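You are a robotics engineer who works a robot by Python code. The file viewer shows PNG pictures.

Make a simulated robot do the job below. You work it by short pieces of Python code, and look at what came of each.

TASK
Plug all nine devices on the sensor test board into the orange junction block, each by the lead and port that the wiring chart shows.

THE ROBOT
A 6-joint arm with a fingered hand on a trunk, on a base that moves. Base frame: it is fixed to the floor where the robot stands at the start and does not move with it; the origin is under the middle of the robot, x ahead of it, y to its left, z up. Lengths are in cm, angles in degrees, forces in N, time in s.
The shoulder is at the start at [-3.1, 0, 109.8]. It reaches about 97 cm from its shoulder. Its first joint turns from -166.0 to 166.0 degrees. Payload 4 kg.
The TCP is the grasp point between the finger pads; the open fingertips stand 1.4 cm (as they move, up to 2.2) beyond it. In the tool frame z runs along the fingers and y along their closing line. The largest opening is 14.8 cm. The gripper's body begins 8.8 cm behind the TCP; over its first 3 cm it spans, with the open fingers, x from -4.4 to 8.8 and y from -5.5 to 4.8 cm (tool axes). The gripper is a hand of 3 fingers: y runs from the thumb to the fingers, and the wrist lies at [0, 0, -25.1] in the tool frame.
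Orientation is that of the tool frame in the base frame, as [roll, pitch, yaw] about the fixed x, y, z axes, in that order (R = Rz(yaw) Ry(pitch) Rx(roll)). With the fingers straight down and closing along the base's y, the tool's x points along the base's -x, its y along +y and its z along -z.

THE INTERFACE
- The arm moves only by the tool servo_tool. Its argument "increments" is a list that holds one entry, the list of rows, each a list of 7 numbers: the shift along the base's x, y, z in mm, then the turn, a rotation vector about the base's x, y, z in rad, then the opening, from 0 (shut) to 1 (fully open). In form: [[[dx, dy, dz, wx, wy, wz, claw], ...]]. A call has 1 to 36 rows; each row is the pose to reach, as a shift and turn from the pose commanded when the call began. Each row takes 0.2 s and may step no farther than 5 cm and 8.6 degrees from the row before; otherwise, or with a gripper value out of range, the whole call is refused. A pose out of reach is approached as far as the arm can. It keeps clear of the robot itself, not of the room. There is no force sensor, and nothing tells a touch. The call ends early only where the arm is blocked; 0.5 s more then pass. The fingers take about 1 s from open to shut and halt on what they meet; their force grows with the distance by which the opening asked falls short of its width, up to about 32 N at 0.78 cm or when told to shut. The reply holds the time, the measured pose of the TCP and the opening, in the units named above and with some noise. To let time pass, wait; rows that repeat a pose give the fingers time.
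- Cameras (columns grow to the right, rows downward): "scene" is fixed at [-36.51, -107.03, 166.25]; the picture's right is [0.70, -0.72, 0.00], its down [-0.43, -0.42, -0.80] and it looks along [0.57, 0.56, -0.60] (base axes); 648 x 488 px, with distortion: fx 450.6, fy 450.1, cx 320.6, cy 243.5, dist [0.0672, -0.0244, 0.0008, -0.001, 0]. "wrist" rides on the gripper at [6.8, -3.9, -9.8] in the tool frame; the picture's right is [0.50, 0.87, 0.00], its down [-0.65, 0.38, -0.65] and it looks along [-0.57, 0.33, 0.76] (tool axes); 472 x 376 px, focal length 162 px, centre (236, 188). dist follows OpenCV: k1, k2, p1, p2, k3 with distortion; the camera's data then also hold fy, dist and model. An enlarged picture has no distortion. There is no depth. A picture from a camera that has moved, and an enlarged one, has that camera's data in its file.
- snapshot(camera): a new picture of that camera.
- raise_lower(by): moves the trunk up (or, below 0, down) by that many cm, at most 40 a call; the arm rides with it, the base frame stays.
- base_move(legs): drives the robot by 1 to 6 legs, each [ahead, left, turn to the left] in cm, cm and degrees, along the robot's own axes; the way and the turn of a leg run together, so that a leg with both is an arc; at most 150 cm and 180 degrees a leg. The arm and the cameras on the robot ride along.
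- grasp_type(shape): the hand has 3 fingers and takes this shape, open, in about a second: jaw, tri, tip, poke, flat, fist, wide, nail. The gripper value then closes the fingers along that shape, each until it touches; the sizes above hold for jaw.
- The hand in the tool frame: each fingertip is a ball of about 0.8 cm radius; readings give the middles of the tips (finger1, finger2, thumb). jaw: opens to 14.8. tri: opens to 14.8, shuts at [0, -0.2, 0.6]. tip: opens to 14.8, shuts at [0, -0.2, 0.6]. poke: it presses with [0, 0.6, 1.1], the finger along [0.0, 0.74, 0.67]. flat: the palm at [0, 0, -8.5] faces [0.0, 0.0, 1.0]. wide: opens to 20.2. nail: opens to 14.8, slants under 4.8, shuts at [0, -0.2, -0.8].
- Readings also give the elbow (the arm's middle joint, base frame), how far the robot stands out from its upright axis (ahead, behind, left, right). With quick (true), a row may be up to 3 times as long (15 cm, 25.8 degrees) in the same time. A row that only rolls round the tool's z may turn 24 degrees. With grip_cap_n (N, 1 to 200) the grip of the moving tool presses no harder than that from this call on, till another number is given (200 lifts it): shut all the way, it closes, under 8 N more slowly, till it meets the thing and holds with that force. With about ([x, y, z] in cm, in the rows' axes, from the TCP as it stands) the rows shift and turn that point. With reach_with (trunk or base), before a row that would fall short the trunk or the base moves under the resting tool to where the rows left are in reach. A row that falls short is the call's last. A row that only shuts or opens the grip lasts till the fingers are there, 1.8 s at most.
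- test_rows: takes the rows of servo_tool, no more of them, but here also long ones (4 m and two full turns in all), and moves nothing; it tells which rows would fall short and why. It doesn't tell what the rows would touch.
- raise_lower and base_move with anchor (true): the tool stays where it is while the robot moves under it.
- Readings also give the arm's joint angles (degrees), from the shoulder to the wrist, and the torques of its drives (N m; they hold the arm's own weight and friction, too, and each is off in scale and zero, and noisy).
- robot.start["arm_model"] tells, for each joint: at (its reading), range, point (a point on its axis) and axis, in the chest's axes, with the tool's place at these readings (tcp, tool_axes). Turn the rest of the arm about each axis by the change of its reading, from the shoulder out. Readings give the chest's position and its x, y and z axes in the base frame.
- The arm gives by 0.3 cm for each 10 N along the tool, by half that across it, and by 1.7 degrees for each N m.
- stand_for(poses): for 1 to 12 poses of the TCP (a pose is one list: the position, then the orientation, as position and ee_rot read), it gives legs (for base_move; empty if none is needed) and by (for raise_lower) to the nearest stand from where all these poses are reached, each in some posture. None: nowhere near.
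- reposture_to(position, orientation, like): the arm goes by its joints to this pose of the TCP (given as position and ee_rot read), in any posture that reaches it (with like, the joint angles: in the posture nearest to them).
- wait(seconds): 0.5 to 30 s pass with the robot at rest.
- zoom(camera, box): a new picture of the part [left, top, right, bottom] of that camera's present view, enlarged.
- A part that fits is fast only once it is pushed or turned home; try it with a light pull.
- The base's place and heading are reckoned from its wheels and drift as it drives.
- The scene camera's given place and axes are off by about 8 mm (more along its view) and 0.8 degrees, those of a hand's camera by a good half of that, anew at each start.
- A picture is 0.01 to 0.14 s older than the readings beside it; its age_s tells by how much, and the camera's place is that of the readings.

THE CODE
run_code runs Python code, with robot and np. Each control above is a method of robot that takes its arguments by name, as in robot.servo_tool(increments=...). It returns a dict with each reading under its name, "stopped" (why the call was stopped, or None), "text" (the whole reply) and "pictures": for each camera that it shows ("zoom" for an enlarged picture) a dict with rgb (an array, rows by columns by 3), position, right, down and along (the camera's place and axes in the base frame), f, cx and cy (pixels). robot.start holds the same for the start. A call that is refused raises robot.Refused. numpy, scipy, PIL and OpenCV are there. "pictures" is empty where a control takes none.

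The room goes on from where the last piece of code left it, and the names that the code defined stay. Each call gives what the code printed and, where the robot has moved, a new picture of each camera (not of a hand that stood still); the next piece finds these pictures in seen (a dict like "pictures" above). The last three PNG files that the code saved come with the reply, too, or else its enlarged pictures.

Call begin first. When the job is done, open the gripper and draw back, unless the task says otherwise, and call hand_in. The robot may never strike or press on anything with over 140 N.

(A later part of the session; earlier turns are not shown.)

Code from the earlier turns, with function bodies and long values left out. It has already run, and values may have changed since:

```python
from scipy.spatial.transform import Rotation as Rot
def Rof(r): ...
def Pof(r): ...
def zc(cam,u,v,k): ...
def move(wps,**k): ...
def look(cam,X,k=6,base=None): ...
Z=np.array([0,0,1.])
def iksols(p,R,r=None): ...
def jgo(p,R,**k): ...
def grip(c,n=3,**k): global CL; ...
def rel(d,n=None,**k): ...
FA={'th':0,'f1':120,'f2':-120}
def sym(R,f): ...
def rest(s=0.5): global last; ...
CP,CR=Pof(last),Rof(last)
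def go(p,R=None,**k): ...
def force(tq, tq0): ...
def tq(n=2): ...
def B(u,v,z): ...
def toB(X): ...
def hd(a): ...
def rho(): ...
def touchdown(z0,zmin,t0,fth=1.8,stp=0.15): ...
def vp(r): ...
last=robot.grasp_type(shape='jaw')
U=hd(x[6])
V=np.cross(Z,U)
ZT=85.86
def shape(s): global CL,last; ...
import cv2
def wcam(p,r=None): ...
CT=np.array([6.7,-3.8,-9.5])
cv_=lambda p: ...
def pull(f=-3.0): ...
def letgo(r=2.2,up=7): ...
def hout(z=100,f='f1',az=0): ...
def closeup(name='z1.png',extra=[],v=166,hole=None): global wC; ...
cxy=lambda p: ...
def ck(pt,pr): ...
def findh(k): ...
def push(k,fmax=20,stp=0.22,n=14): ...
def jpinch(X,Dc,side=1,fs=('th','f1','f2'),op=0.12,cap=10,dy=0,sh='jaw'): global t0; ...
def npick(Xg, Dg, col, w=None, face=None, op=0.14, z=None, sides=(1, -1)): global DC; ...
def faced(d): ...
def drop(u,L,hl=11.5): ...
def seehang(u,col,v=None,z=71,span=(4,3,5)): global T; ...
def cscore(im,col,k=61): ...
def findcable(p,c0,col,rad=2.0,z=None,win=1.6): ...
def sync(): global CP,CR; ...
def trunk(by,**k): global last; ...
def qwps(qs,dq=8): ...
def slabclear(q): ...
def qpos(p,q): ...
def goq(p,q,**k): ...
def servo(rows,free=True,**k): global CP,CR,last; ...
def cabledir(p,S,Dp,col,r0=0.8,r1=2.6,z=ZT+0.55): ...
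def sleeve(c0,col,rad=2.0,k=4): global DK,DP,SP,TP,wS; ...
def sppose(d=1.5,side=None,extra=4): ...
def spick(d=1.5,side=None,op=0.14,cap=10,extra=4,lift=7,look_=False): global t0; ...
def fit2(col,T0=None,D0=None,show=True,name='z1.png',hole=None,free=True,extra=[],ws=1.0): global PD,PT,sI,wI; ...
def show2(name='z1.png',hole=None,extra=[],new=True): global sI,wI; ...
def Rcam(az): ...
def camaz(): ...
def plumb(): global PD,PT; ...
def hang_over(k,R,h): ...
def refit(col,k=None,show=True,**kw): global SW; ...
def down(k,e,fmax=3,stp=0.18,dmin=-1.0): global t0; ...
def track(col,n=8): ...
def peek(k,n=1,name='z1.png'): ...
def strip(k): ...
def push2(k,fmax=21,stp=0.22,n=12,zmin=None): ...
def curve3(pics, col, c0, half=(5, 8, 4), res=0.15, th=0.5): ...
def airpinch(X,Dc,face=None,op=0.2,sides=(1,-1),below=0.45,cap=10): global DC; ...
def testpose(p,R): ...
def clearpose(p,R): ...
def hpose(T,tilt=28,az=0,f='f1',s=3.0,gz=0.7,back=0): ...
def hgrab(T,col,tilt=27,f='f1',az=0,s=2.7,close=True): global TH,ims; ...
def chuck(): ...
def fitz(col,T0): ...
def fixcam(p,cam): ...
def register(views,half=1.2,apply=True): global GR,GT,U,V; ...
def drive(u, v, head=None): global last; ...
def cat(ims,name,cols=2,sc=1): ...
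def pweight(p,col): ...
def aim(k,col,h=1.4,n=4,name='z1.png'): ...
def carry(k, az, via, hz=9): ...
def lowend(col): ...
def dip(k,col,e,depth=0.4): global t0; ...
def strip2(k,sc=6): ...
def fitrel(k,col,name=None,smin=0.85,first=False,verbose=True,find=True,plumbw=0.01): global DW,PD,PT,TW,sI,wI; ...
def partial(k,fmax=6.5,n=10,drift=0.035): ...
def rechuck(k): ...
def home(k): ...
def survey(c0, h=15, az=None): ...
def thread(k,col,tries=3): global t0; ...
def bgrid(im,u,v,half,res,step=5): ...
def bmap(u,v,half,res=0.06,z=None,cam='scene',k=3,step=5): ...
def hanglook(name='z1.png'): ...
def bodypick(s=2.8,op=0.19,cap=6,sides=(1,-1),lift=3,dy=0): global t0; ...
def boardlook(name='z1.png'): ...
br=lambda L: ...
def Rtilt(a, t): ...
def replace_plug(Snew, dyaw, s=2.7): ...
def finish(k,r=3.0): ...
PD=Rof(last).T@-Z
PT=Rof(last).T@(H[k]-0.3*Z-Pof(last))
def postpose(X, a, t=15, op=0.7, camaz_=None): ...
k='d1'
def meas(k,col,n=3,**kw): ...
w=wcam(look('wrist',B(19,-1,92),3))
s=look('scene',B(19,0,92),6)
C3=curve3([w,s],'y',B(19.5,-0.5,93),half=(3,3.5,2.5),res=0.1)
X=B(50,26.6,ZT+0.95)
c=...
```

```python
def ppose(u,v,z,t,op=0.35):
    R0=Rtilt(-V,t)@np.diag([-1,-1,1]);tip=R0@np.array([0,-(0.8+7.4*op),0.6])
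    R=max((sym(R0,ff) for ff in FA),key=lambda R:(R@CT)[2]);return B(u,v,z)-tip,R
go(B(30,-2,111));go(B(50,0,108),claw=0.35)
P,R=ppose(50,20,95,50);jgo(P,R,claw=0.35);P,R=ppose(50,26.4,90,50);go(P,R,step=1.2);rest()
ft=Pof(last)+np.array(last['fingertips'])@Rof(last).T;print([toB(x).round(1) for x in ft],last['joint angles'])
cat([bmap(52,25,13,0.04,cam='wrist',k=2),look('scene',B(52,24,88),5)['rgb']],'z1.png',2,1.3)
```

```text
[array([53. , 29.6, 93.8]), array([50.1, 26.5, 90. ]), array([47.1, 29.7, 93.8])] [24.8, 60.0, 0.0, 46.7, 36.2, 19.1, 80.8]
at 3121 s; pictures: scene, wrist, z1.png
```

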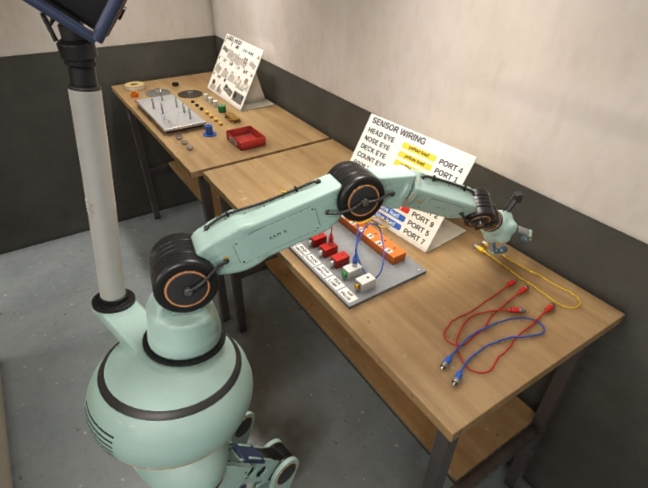

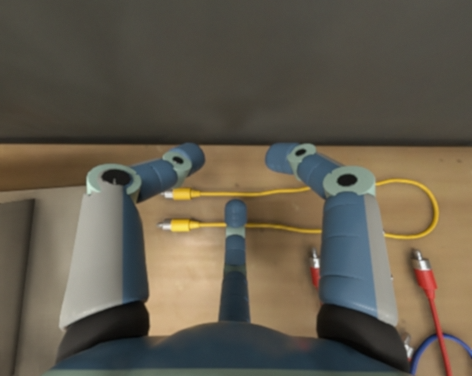

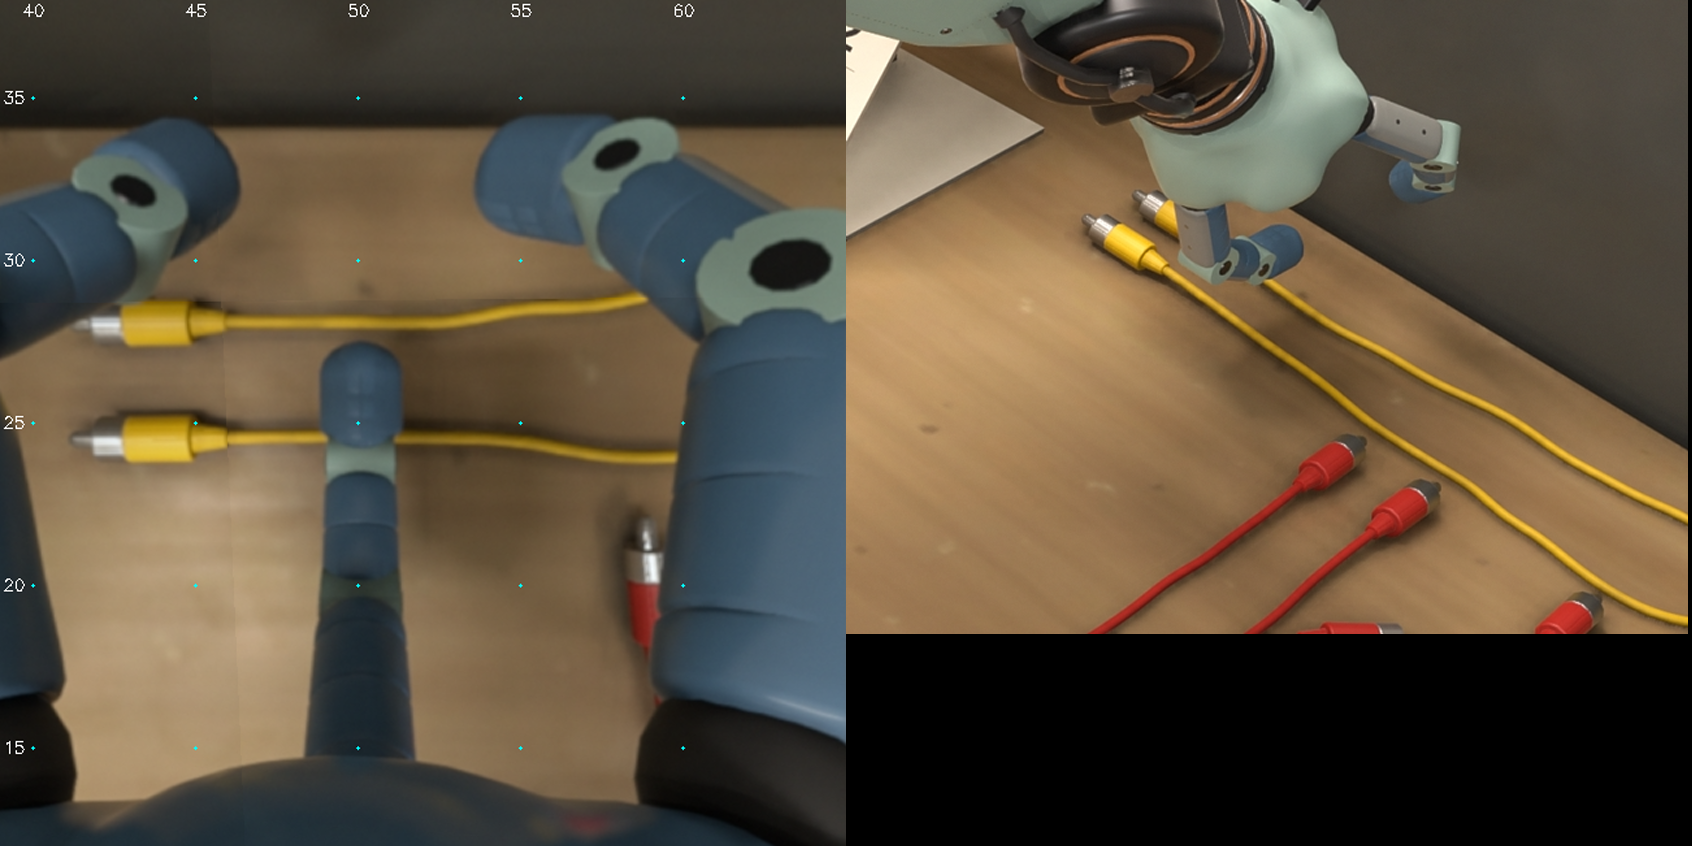

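```python
P,R=ppose(50,24,91,50,0.7);go(P,R,claw=0.7,step=1.2);grip(0.7,n=2)
P,R=ppose(50,26.4,ZT+0.9,50,0.7);print(iksols(P,R));go(P+1.5*Z,R,step=0.8);rest()
ft=Pof(last)+np.array(last['fingertips'])@Rof(last).T;print([toB(x).round(1) for x in ft])
t0=tq(2);F=touchdown(P[2]+0.5,P[2]-0.25,t0,1.2,0.12);print(F,Pof(last)-P)
dz=CP[2]-P[2]+0.1
cat([zc('wrist',236,200,2)['rgb'],look('scene',B(52,24,88),6)['rgb'][56:432,88:560]],'z1.png',2,1.4)
```

```text
[24.58 65.61  0.   36.92 29.97 22.11 87.6 ]
[array([55. , 32.2, 95. ]), array([49.9, 26.4, 88.2]), array([44.7, 32. , 94.9])]
[-0.93 -0.19  1.54] [ 0.08  0.07 -0.05]
at 3131 s; pictures: scene, wrist, z1.png
```

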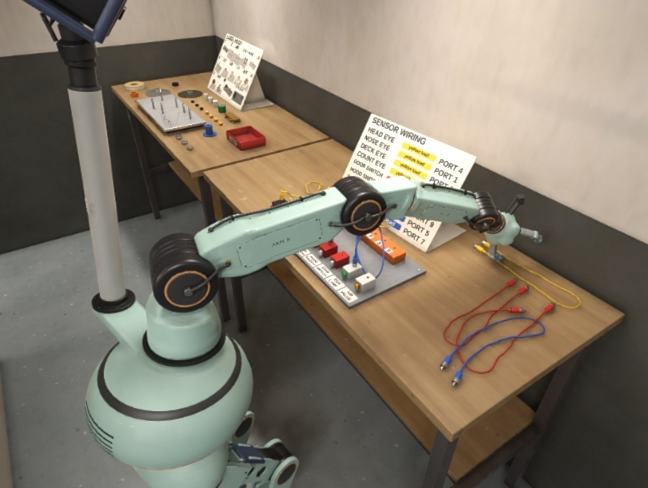

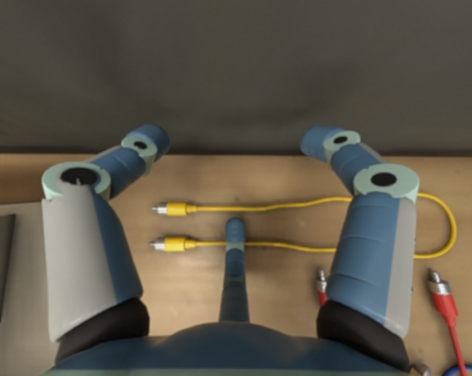

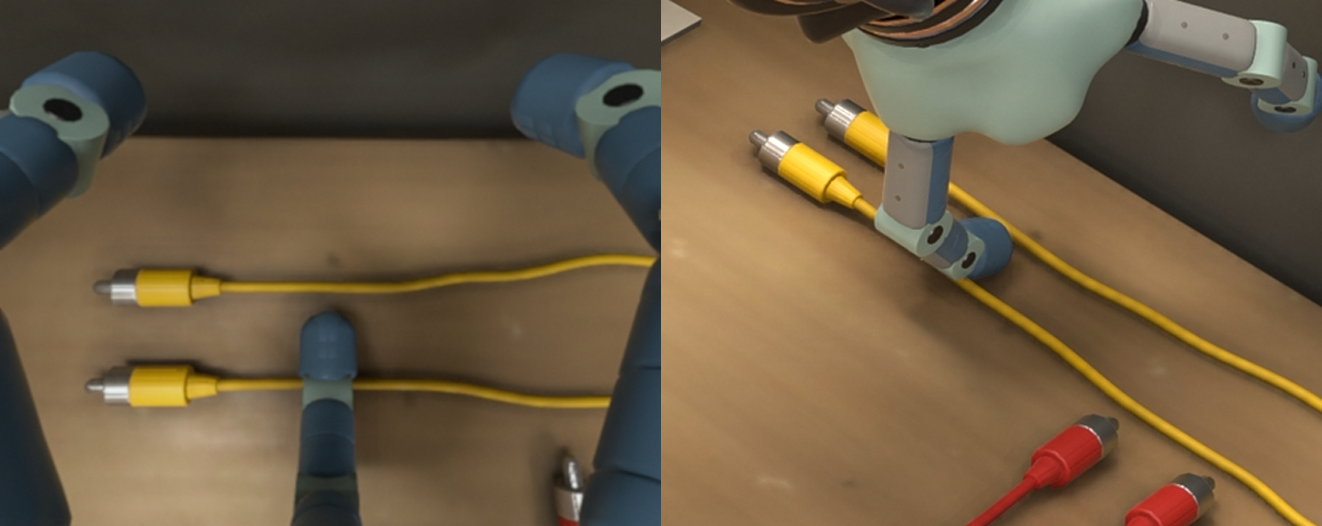

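```python
zp=ZT+0.9+dz;ims=[]
for (u,v,t) in [(50,22,46),(49.5,17,38),(49,12,30)]:
    move([ppose(u,v,zp,t,0.7)],step=0.7,astep=2,free=False);ims.append(look('scene',B(54,18,88),4)['rgb']);print(last['joint angles'],toB(Pof(last)+np.array(last['fingertips'])@Rof(last).T)[0] if False else [toB(x).round(1) for x in Pof(last)+np.array(last['fingertips'])@Rof(last).T][1])
cat(ims,'z1.png',3,1)
```

```text
[25.0, 57.0, 0.0, 53.5, 36.1, 18.5, 80.0] [50.  22.  86.8]
[25.0, 51.8, 0.0, 61.1, 26.5, 23.0, 88.5] [49.6 17.1 87. ]
[25.0, 48.0, 0.0, 66.5, 19.5, 28.7, 94.6] [48.9 12.  86.8]
at 3138 s; pictures: scene, wrist, z1.png
```

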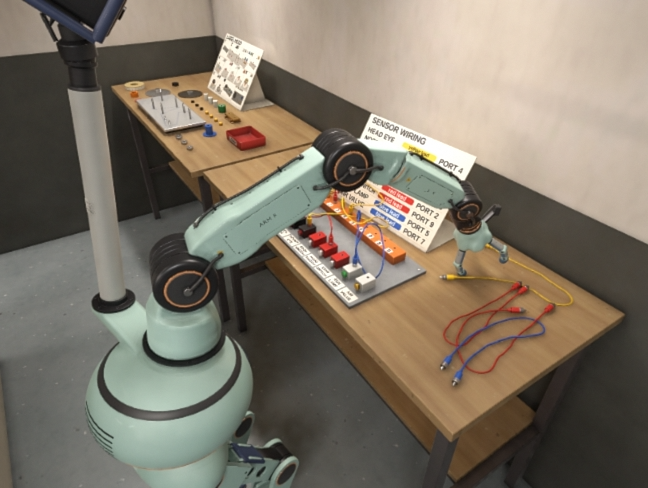

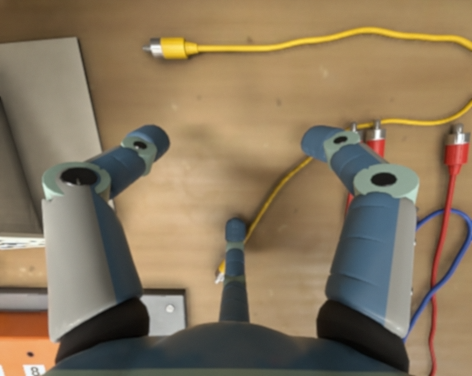

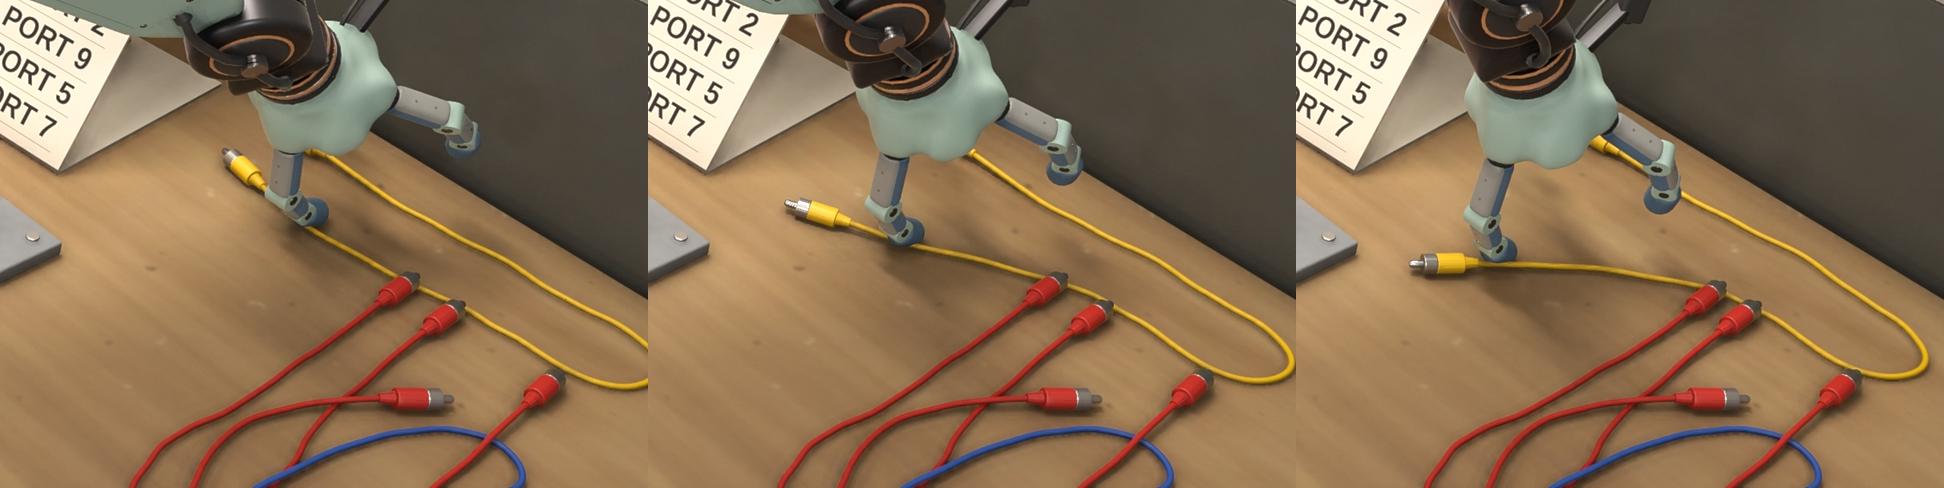

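```python
rel([0,0,4],n=4,free=False);rel(6*Z-4*V,n=4)
survey(B(50,6,0),14);m=bmap(54,14,14,0.04,cam='wrist',k=2)
im=sleeve(B(47.6,8.3,0),'y',3);print(toB(SP),toB(TP));cat([m,im],'z1.png',2,1.2)
```

```text
plug tip [ 54.32 -65.84  86.56] dir 142 fit 0.98 cable dir -38 score 0.88 bend -0
[50.15  8.54 86.56] [48.16  4.28 86.56]
at 3149 s; pictures: scene, wrist, z1.png
```

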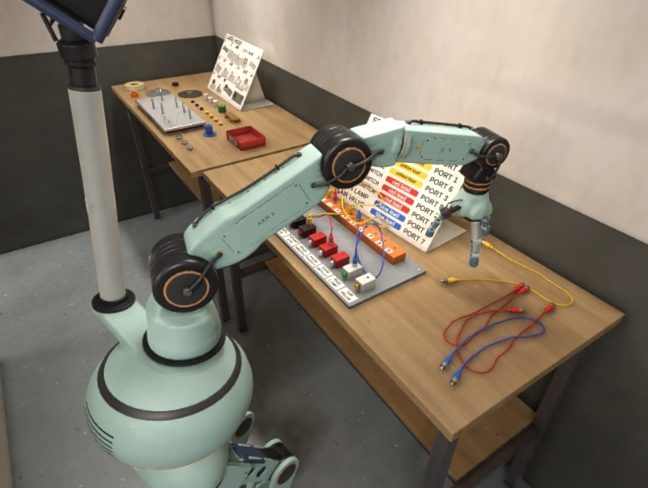

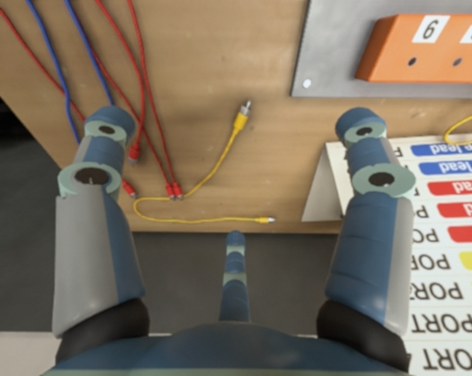

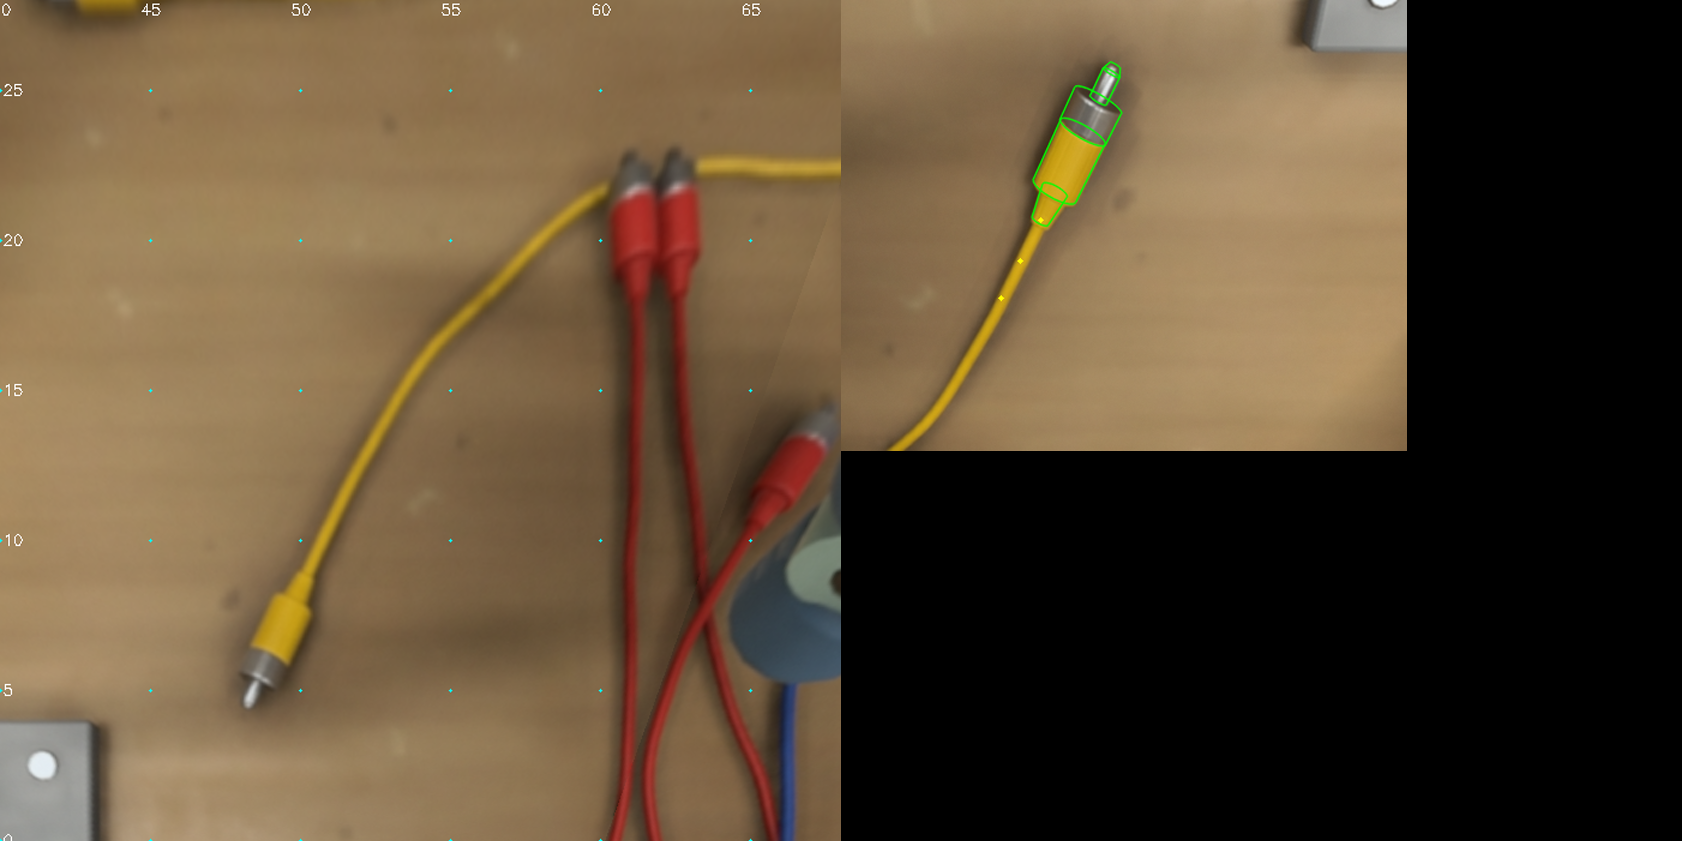

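```python
for sd in (1,-1):
    P,R,ff=sppose(1.45,sd);print(sd,iksols(P,R),iksols(P+7*Z,R))
spick(1.45,-1,lift=7);hanglook()
```

```text
1 [ 25.25  61.39   0.    40.13   4.02  70.44 -74.19] [ 25.64  57.39   0.    36.65   3.93  77.92 -74.05]
-1 [ 25.73  60.99   0.    41.02   4.1   69.98 -22.73] [ 26.13  56.93   0.    37.64   4.01  77.42 -22.59]
spick f1 z 86.03 F 3.2 [1.17 1.   1.05] [1.   0.84 0.71] 0.02 [26.0, 57.2, 0.0, 37.5, 4.0, 77.3, -22.7]
at 3164 s; pictures: scene, wrist, z1.png
```

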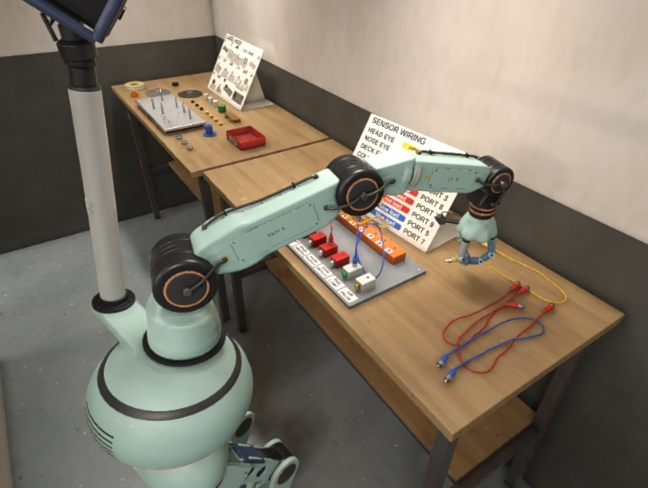

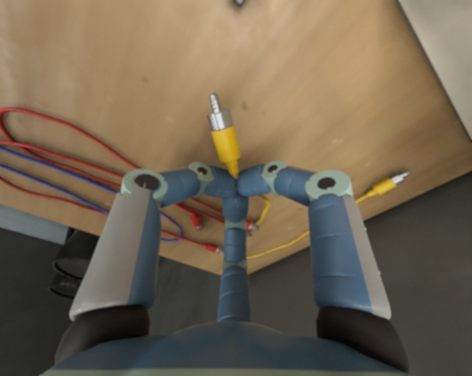

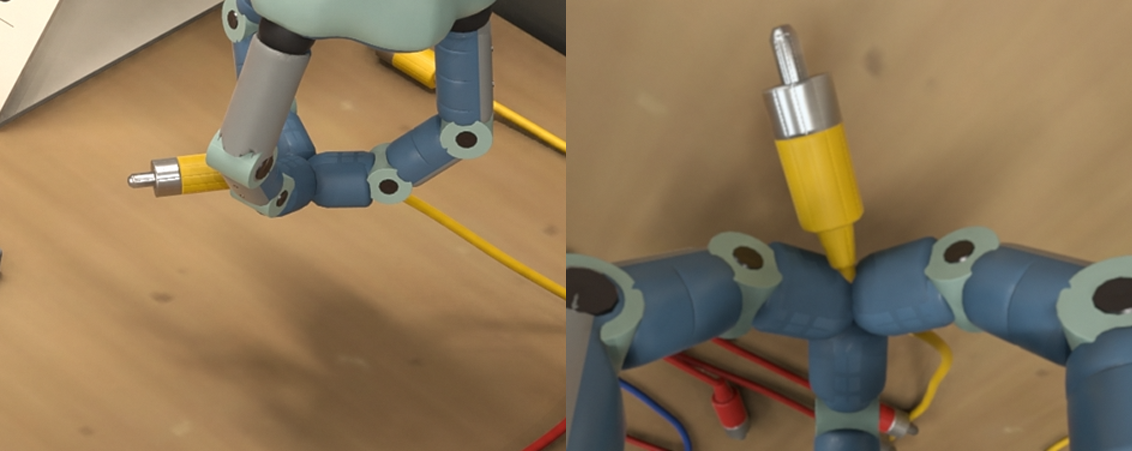

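```python
move([(B(52,7,101),CR),(B(52,2,112),CR)],step=1.2);s1=look('scene',B(58,12,92),3)['rgb']
move([(B(50,-6,122),CR)],step=1.5);s2=look('scene',B(58,12,95),2.5)['rgb'];cat([s1,s2],'z1.png',2,1.3);print(rho())
```

```text
[1.   0.84 0.71]
at 3172 s; pictures: scene, wrist, z1.png
```

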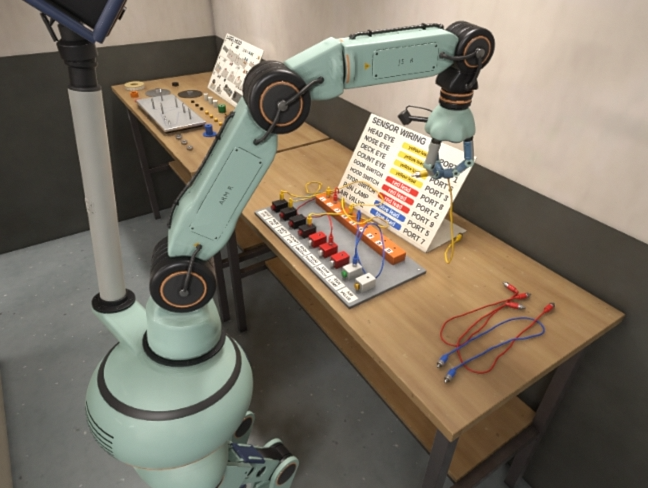

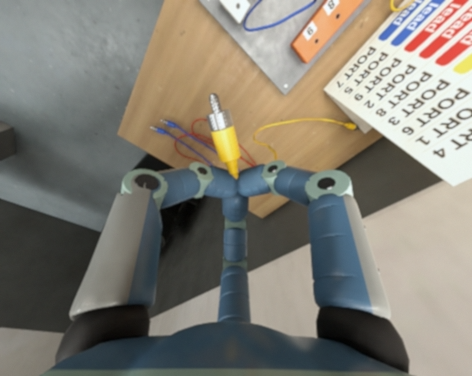

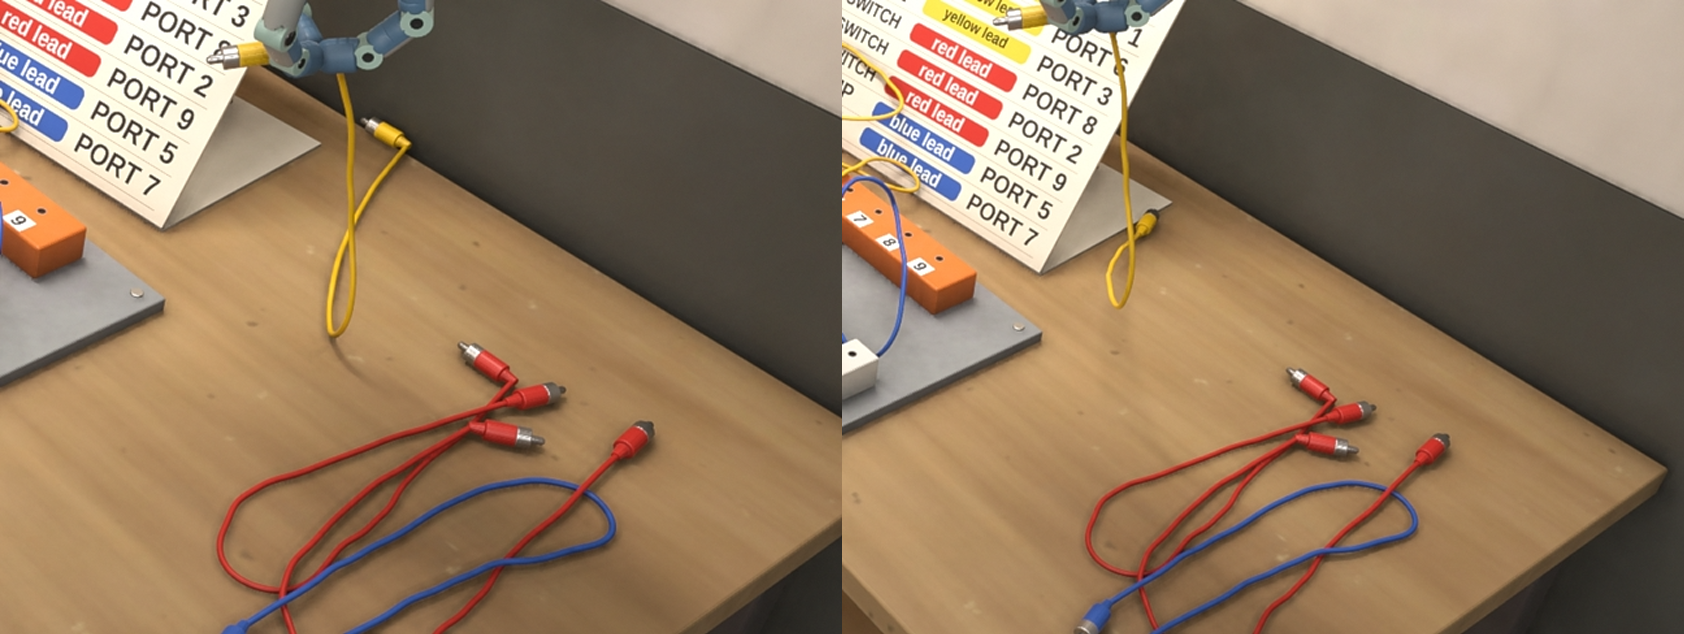

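```python
ims=[]
for p in [B(63,-12,126),B(64,-17,131),B(63,-21,135)]:
    go(p,step=1.2);rest();ims.append(look('scene',B(50,8,90),3.5)['rgb'])
cat(ims,'z1.png',3,1)
```

```text
at 3183 s; pictures: scene, wrist, z1.png
```

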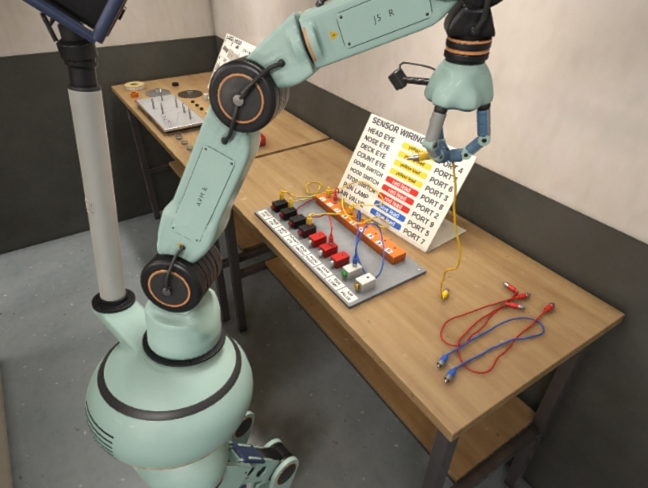

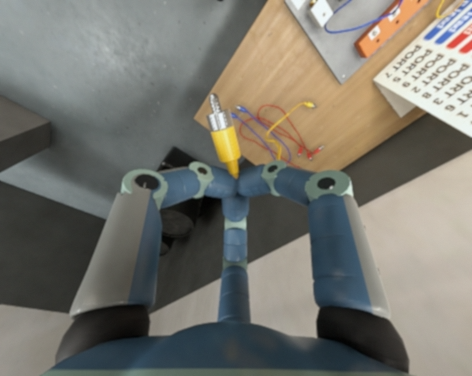

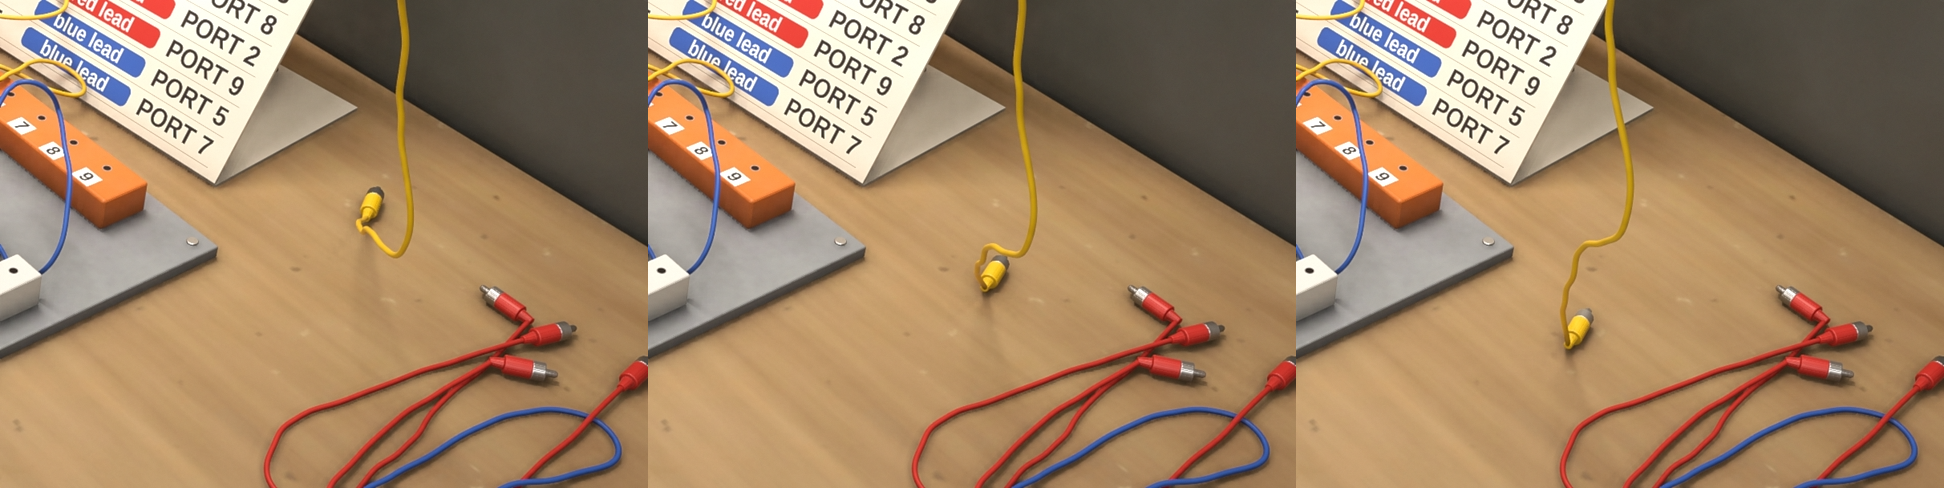

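```python
def unlock(z=89.2,u=40.3):
    global t0
    a0=camaz();d=(77-a0+180)%360-180;p0=CP.copy();p1=B(44,-0.3,97)
    move([(p0+(p1-p0)*s,Rcam(a0+d*s)) for s in (0.25,0.5,0.75,1)],step=1.8,astep=7)
    go(B(u,-0.3,92),step=1.0);go(B(u,-0.3,90.6),step=0.6);rest();t0=tq(2);w0=zc('wrist',236,140,3)['rgb']
    for i in range(3):
        rel([0,0,(z-90.6)/3],free=False);F=force(tq(1),t0)
        if F[2]>5: print('force',F);break
    w1=zc('wrist',236,140,3)['rgb'];go(B(u+0.7,-0.3,96.5),step=1.0,free=False);rest(1)
    return [w0,w1,zc('wrist',236,140,3)['rgb']]
go(B(52,-10,122),step=2)
ims=unlock();cat(ims+[look('scene',B(50,2,90),3.5)['rgb'][56:432,88:560]],'z1.png',4,1);print(rho())
```

```text
[0.96 0.84 0.58]
at 3200 s; pictures: scene, wrist, z1.png
```

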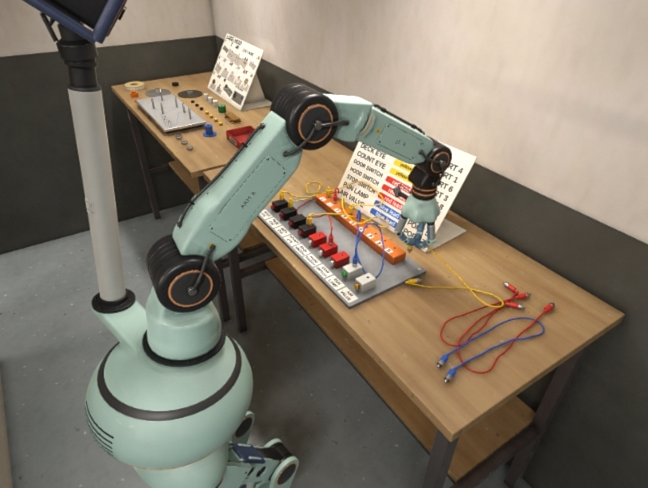

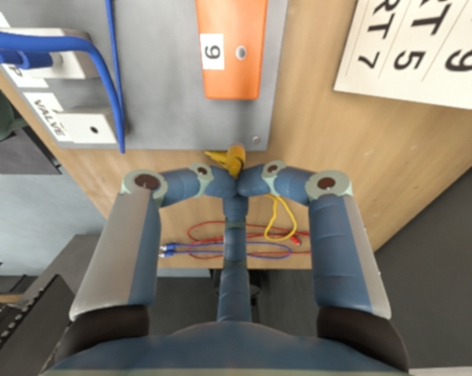

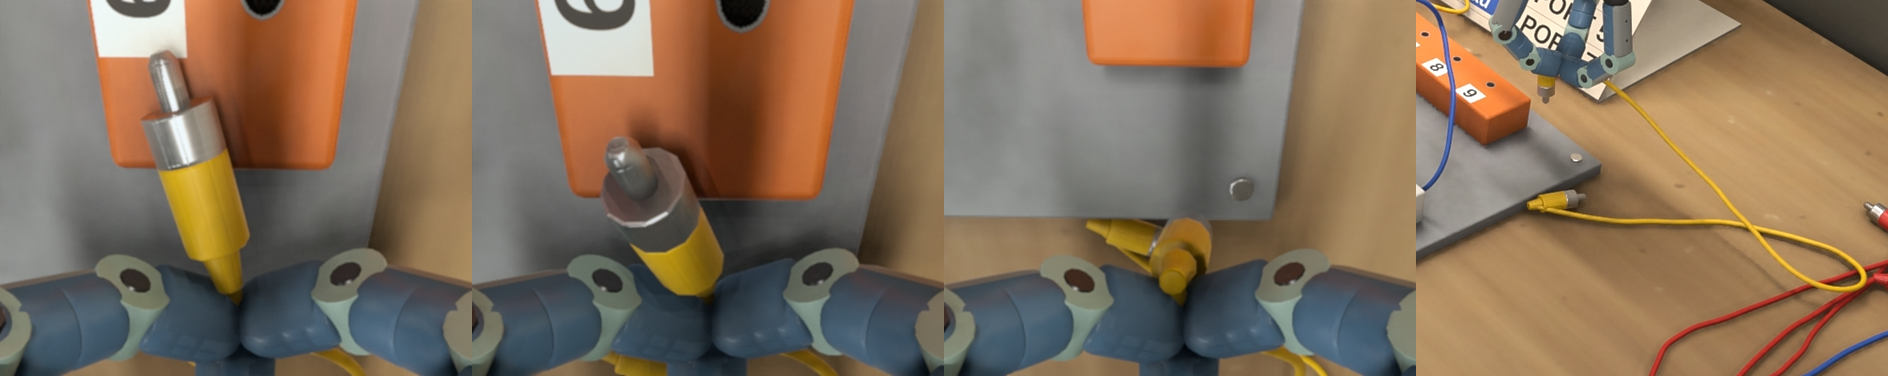

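```python
R=Rcam(107);ims=[]
move([(B(50,-4,110),Rcam(90)),(B(60,-12,128),R)],step=2)
for p in [B(61,-16,135),B(58,-18,138.5),B(57,-21,141.5)]:
    if iksols(p,R) is None: print('no ik',toB(p));break
    go(p,R,step=1.0);rest();ims.append(look('scene',B(50,-4,90),3.5)['rgb'])
cat(ims,'z1.png',3,1)
```

```text
no ik [ 61. -16. 135.]
Traceback (most recent call last):
  File "code298", line 6, in <module>
    cat(ims,'z1.png',3,1)
    ~~~^^^^^^^^^^^^^^^^^^
  File "code191", line 3, in cat
    _cat0(ims,name,cols=cols,sc=sc);im=Image.open(name)
    ~~~~~^^^^^^^^^^^^^^^^^^^^^^^^^^
  File "code7", line 14, in cat
    h=max(i.shape[0] for i in ims);w=max(i.shape[1] for i in ims);cols=min(cols,len(ims));rws=-(-len(ims)//cols)
ValueError: max() iterable argument is empty
at 3208 s; pictures: scene, wrist
```

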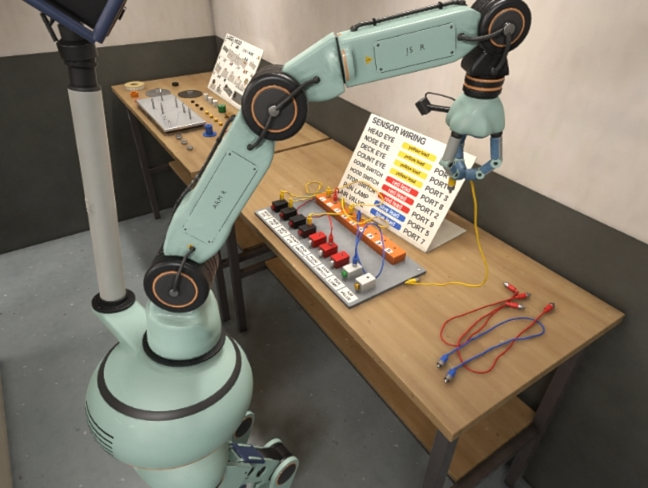

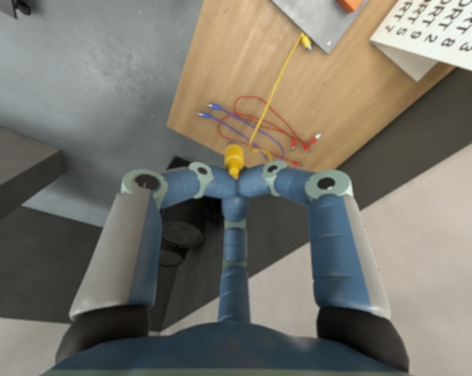

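```python
def lean(R,az,t):
    # wrist leans toward azimuth az by t degrees
    return Rot.from_rotvec(np.radians(t)*np.cross(Z,hd(np.radians(az)))).as_matrix()@R
R=lean(Rcam(107),115,32);ims=[]
for p in [B(70,-8,128),B(74,-6,131),B(76,-5,133)]:
    if iksols(p,R) is None: print('no ik',toB(p));break
    go(p,R,step=1.0);rest();ims.append(look('scene',B(52,-2,90),3.5)['rgb'])
cat(ims,'z1.png',3,1)
```

```text
at 3223 s; pictures: scene, wrist, z1.png
```

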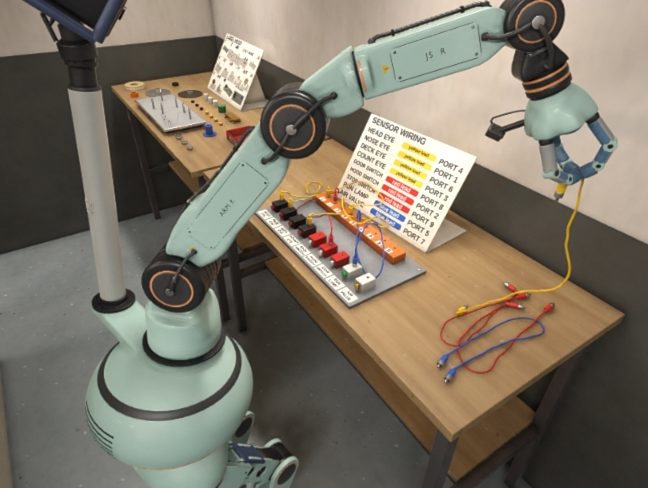

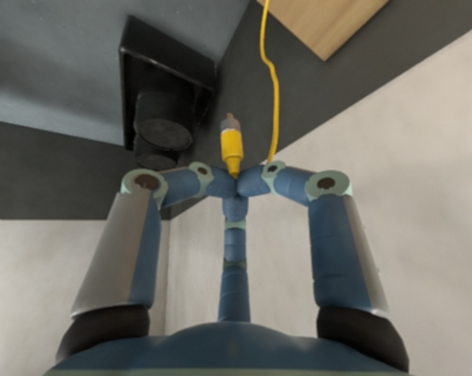

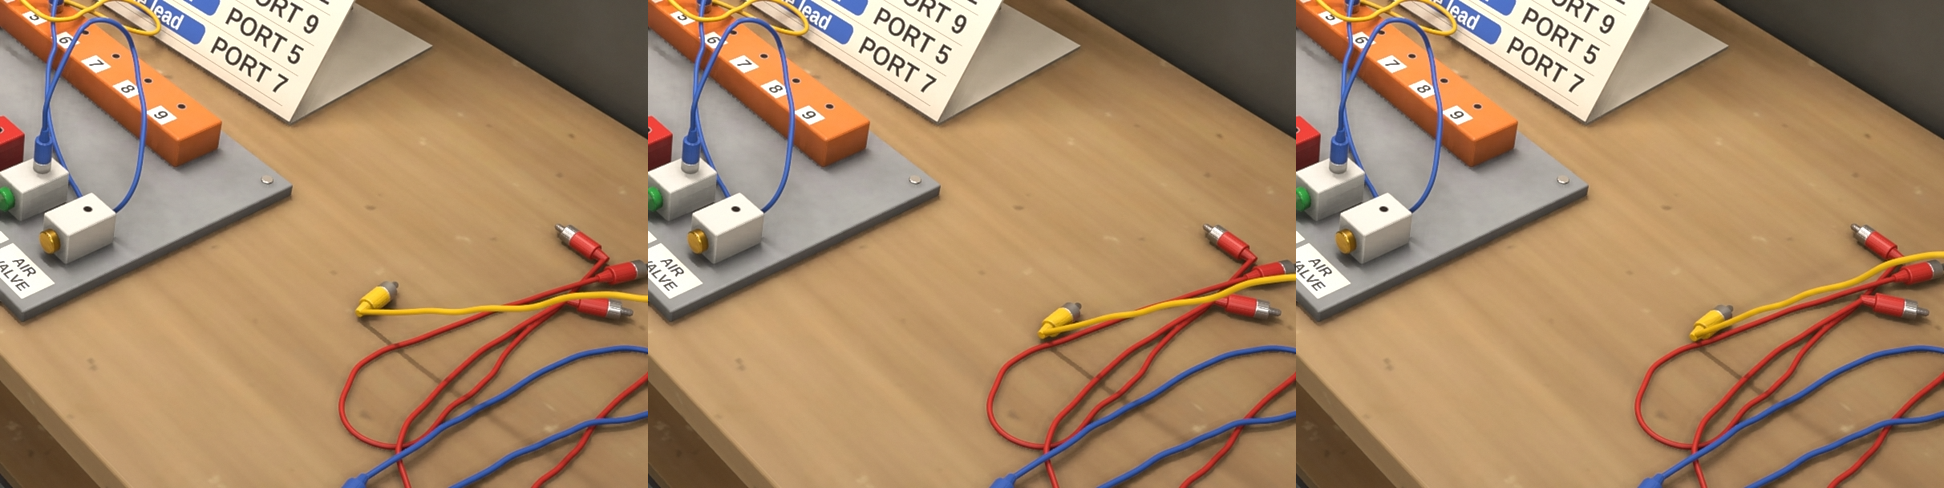

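```python
k='d3';R=Rcam(107)
move([(B(60,-9,131),lean(R,130,15)),(B(48,-10,130),R)],step=2)
via=[B(38,-8,128),B(25,-6,121),B(12,-7,110)]
carry(k,107,via,hz=7)
boardlook()
```

```text
over d3 turned 0 [-20.8, 25.5, 0.0, 92.6, -3.6, 53.6, 35.4] [0.96 0.84 0.58]
at 3238 s; pictures: scene, wrist, z1.png
```

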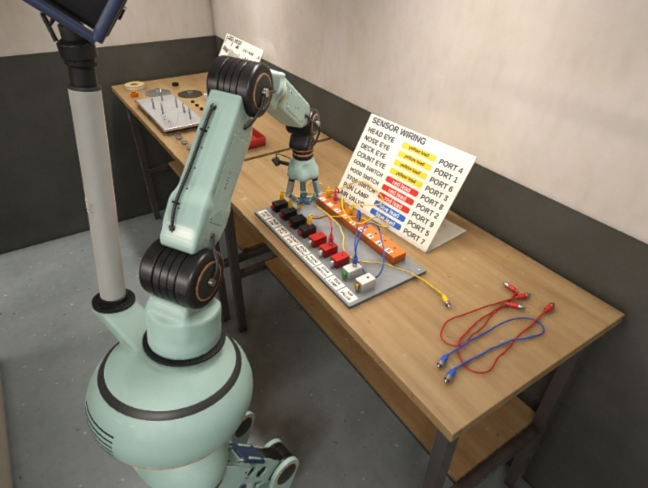

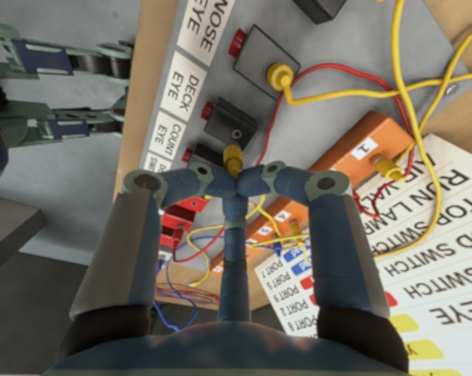

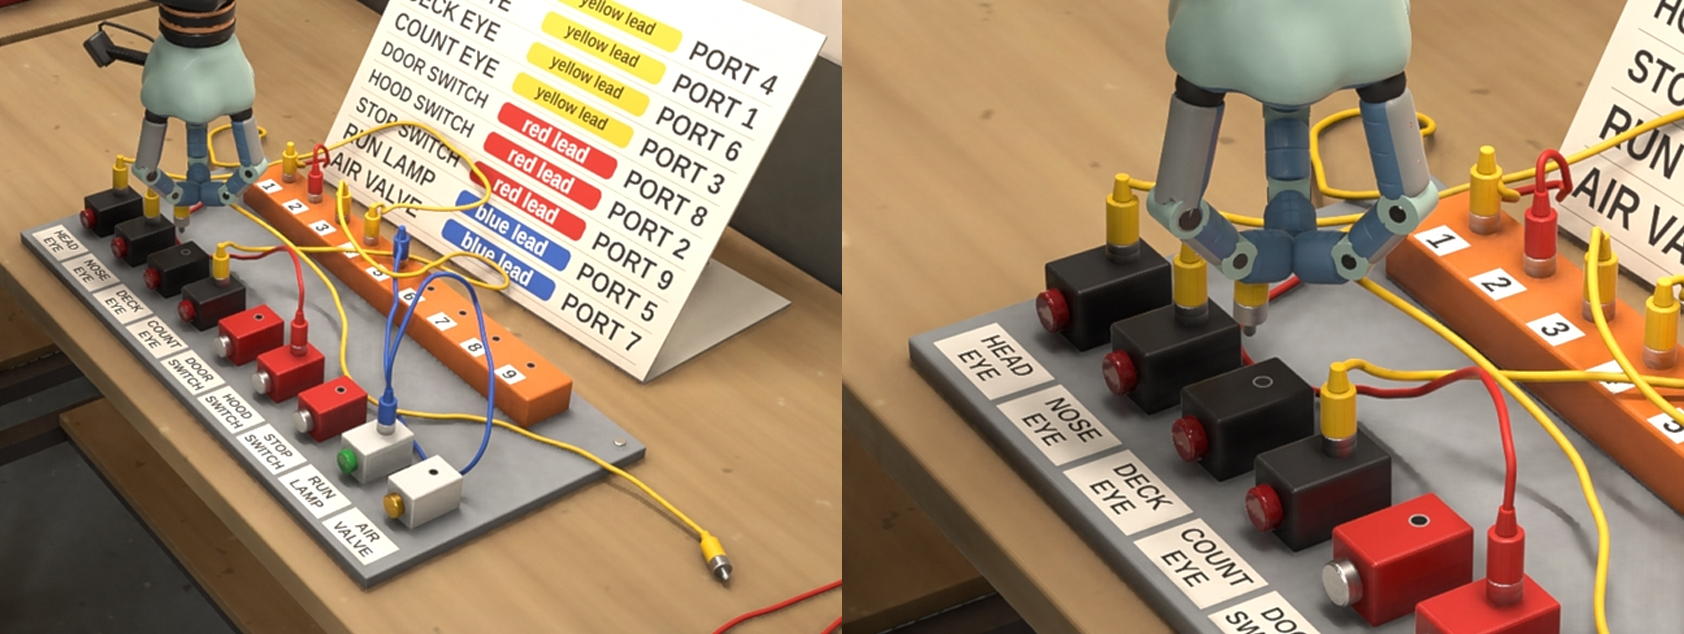

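```python
ok=thread(k,'y',3);print(PT-4.7*PD)
```

```text
tip-hole U -0.05 V -0.29 z 2.09 sd 0.01 lean [-1.7 -1.9]
  tip-hole U 0.01 V 0.01 z 1.53 sd 0.01 lean [-0.2 -1.2]
  tip-hole U -0.14 V -0.10 z 0.49 sd 0.00 lean [-0.9 -1.4]
  tip-hole U -0.54 V -0.43 z 0.09 sd 0.00 lean [-9.6 -7. ]
try 0 OUT [-0.04 -0.38] F 0.4
  tip-hole U 0.18 V 0.09 z 1.43 sd 0.10 lean [-0.5 -1.7]
  tip-hole U -0.10 V 0.01 z 0.65 sd 0.01 lean [-0.7 -1.3]
  tip-hole U 0.04 V -0.04 z -0.07 sd 0.00 lean [-0.8 -2.8]
try 1 IN [-0.03  0.1 ] F 1.5
[ 1.21 -0.84 -0.75]
at 3306 s; pictures: scene, wrist, z1.png
```

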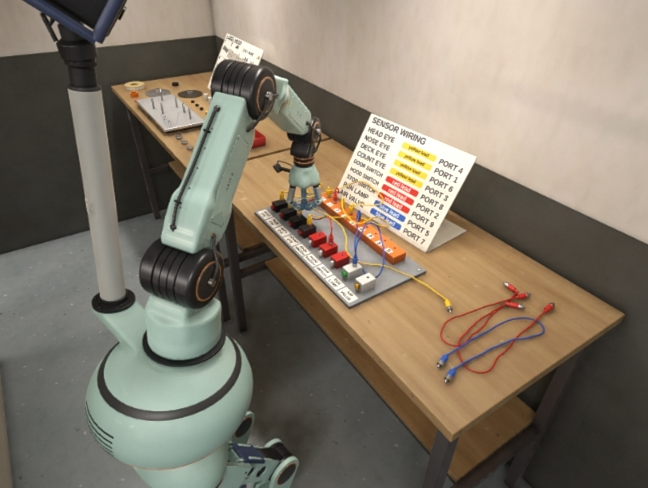

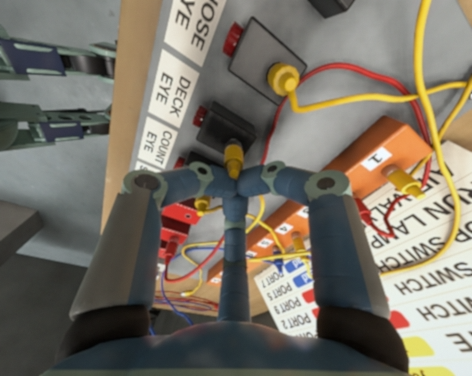

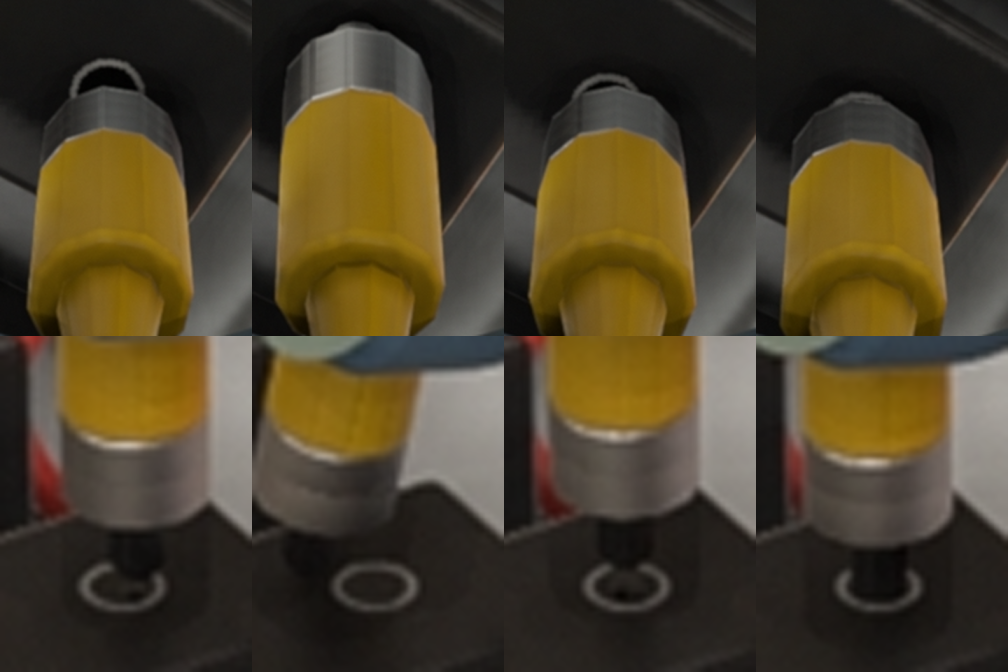

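```python
ims,F=partial(k,fmax=7.5,drift=0.02)
cat(br(ims)+[cv2.resize(zc('wrist',236,170,5)['rgb'][:,120:352],(224,350))],'z1.png',8)
```

```text
partial 3.72/2.6 3.34/2.5 3.25/3.1 3.18/4.5 2.93/6.3 2.82/8.2 [0.79 0.79 0.63]
at 3313 s; pictures: scene, wrist, z1.png
```

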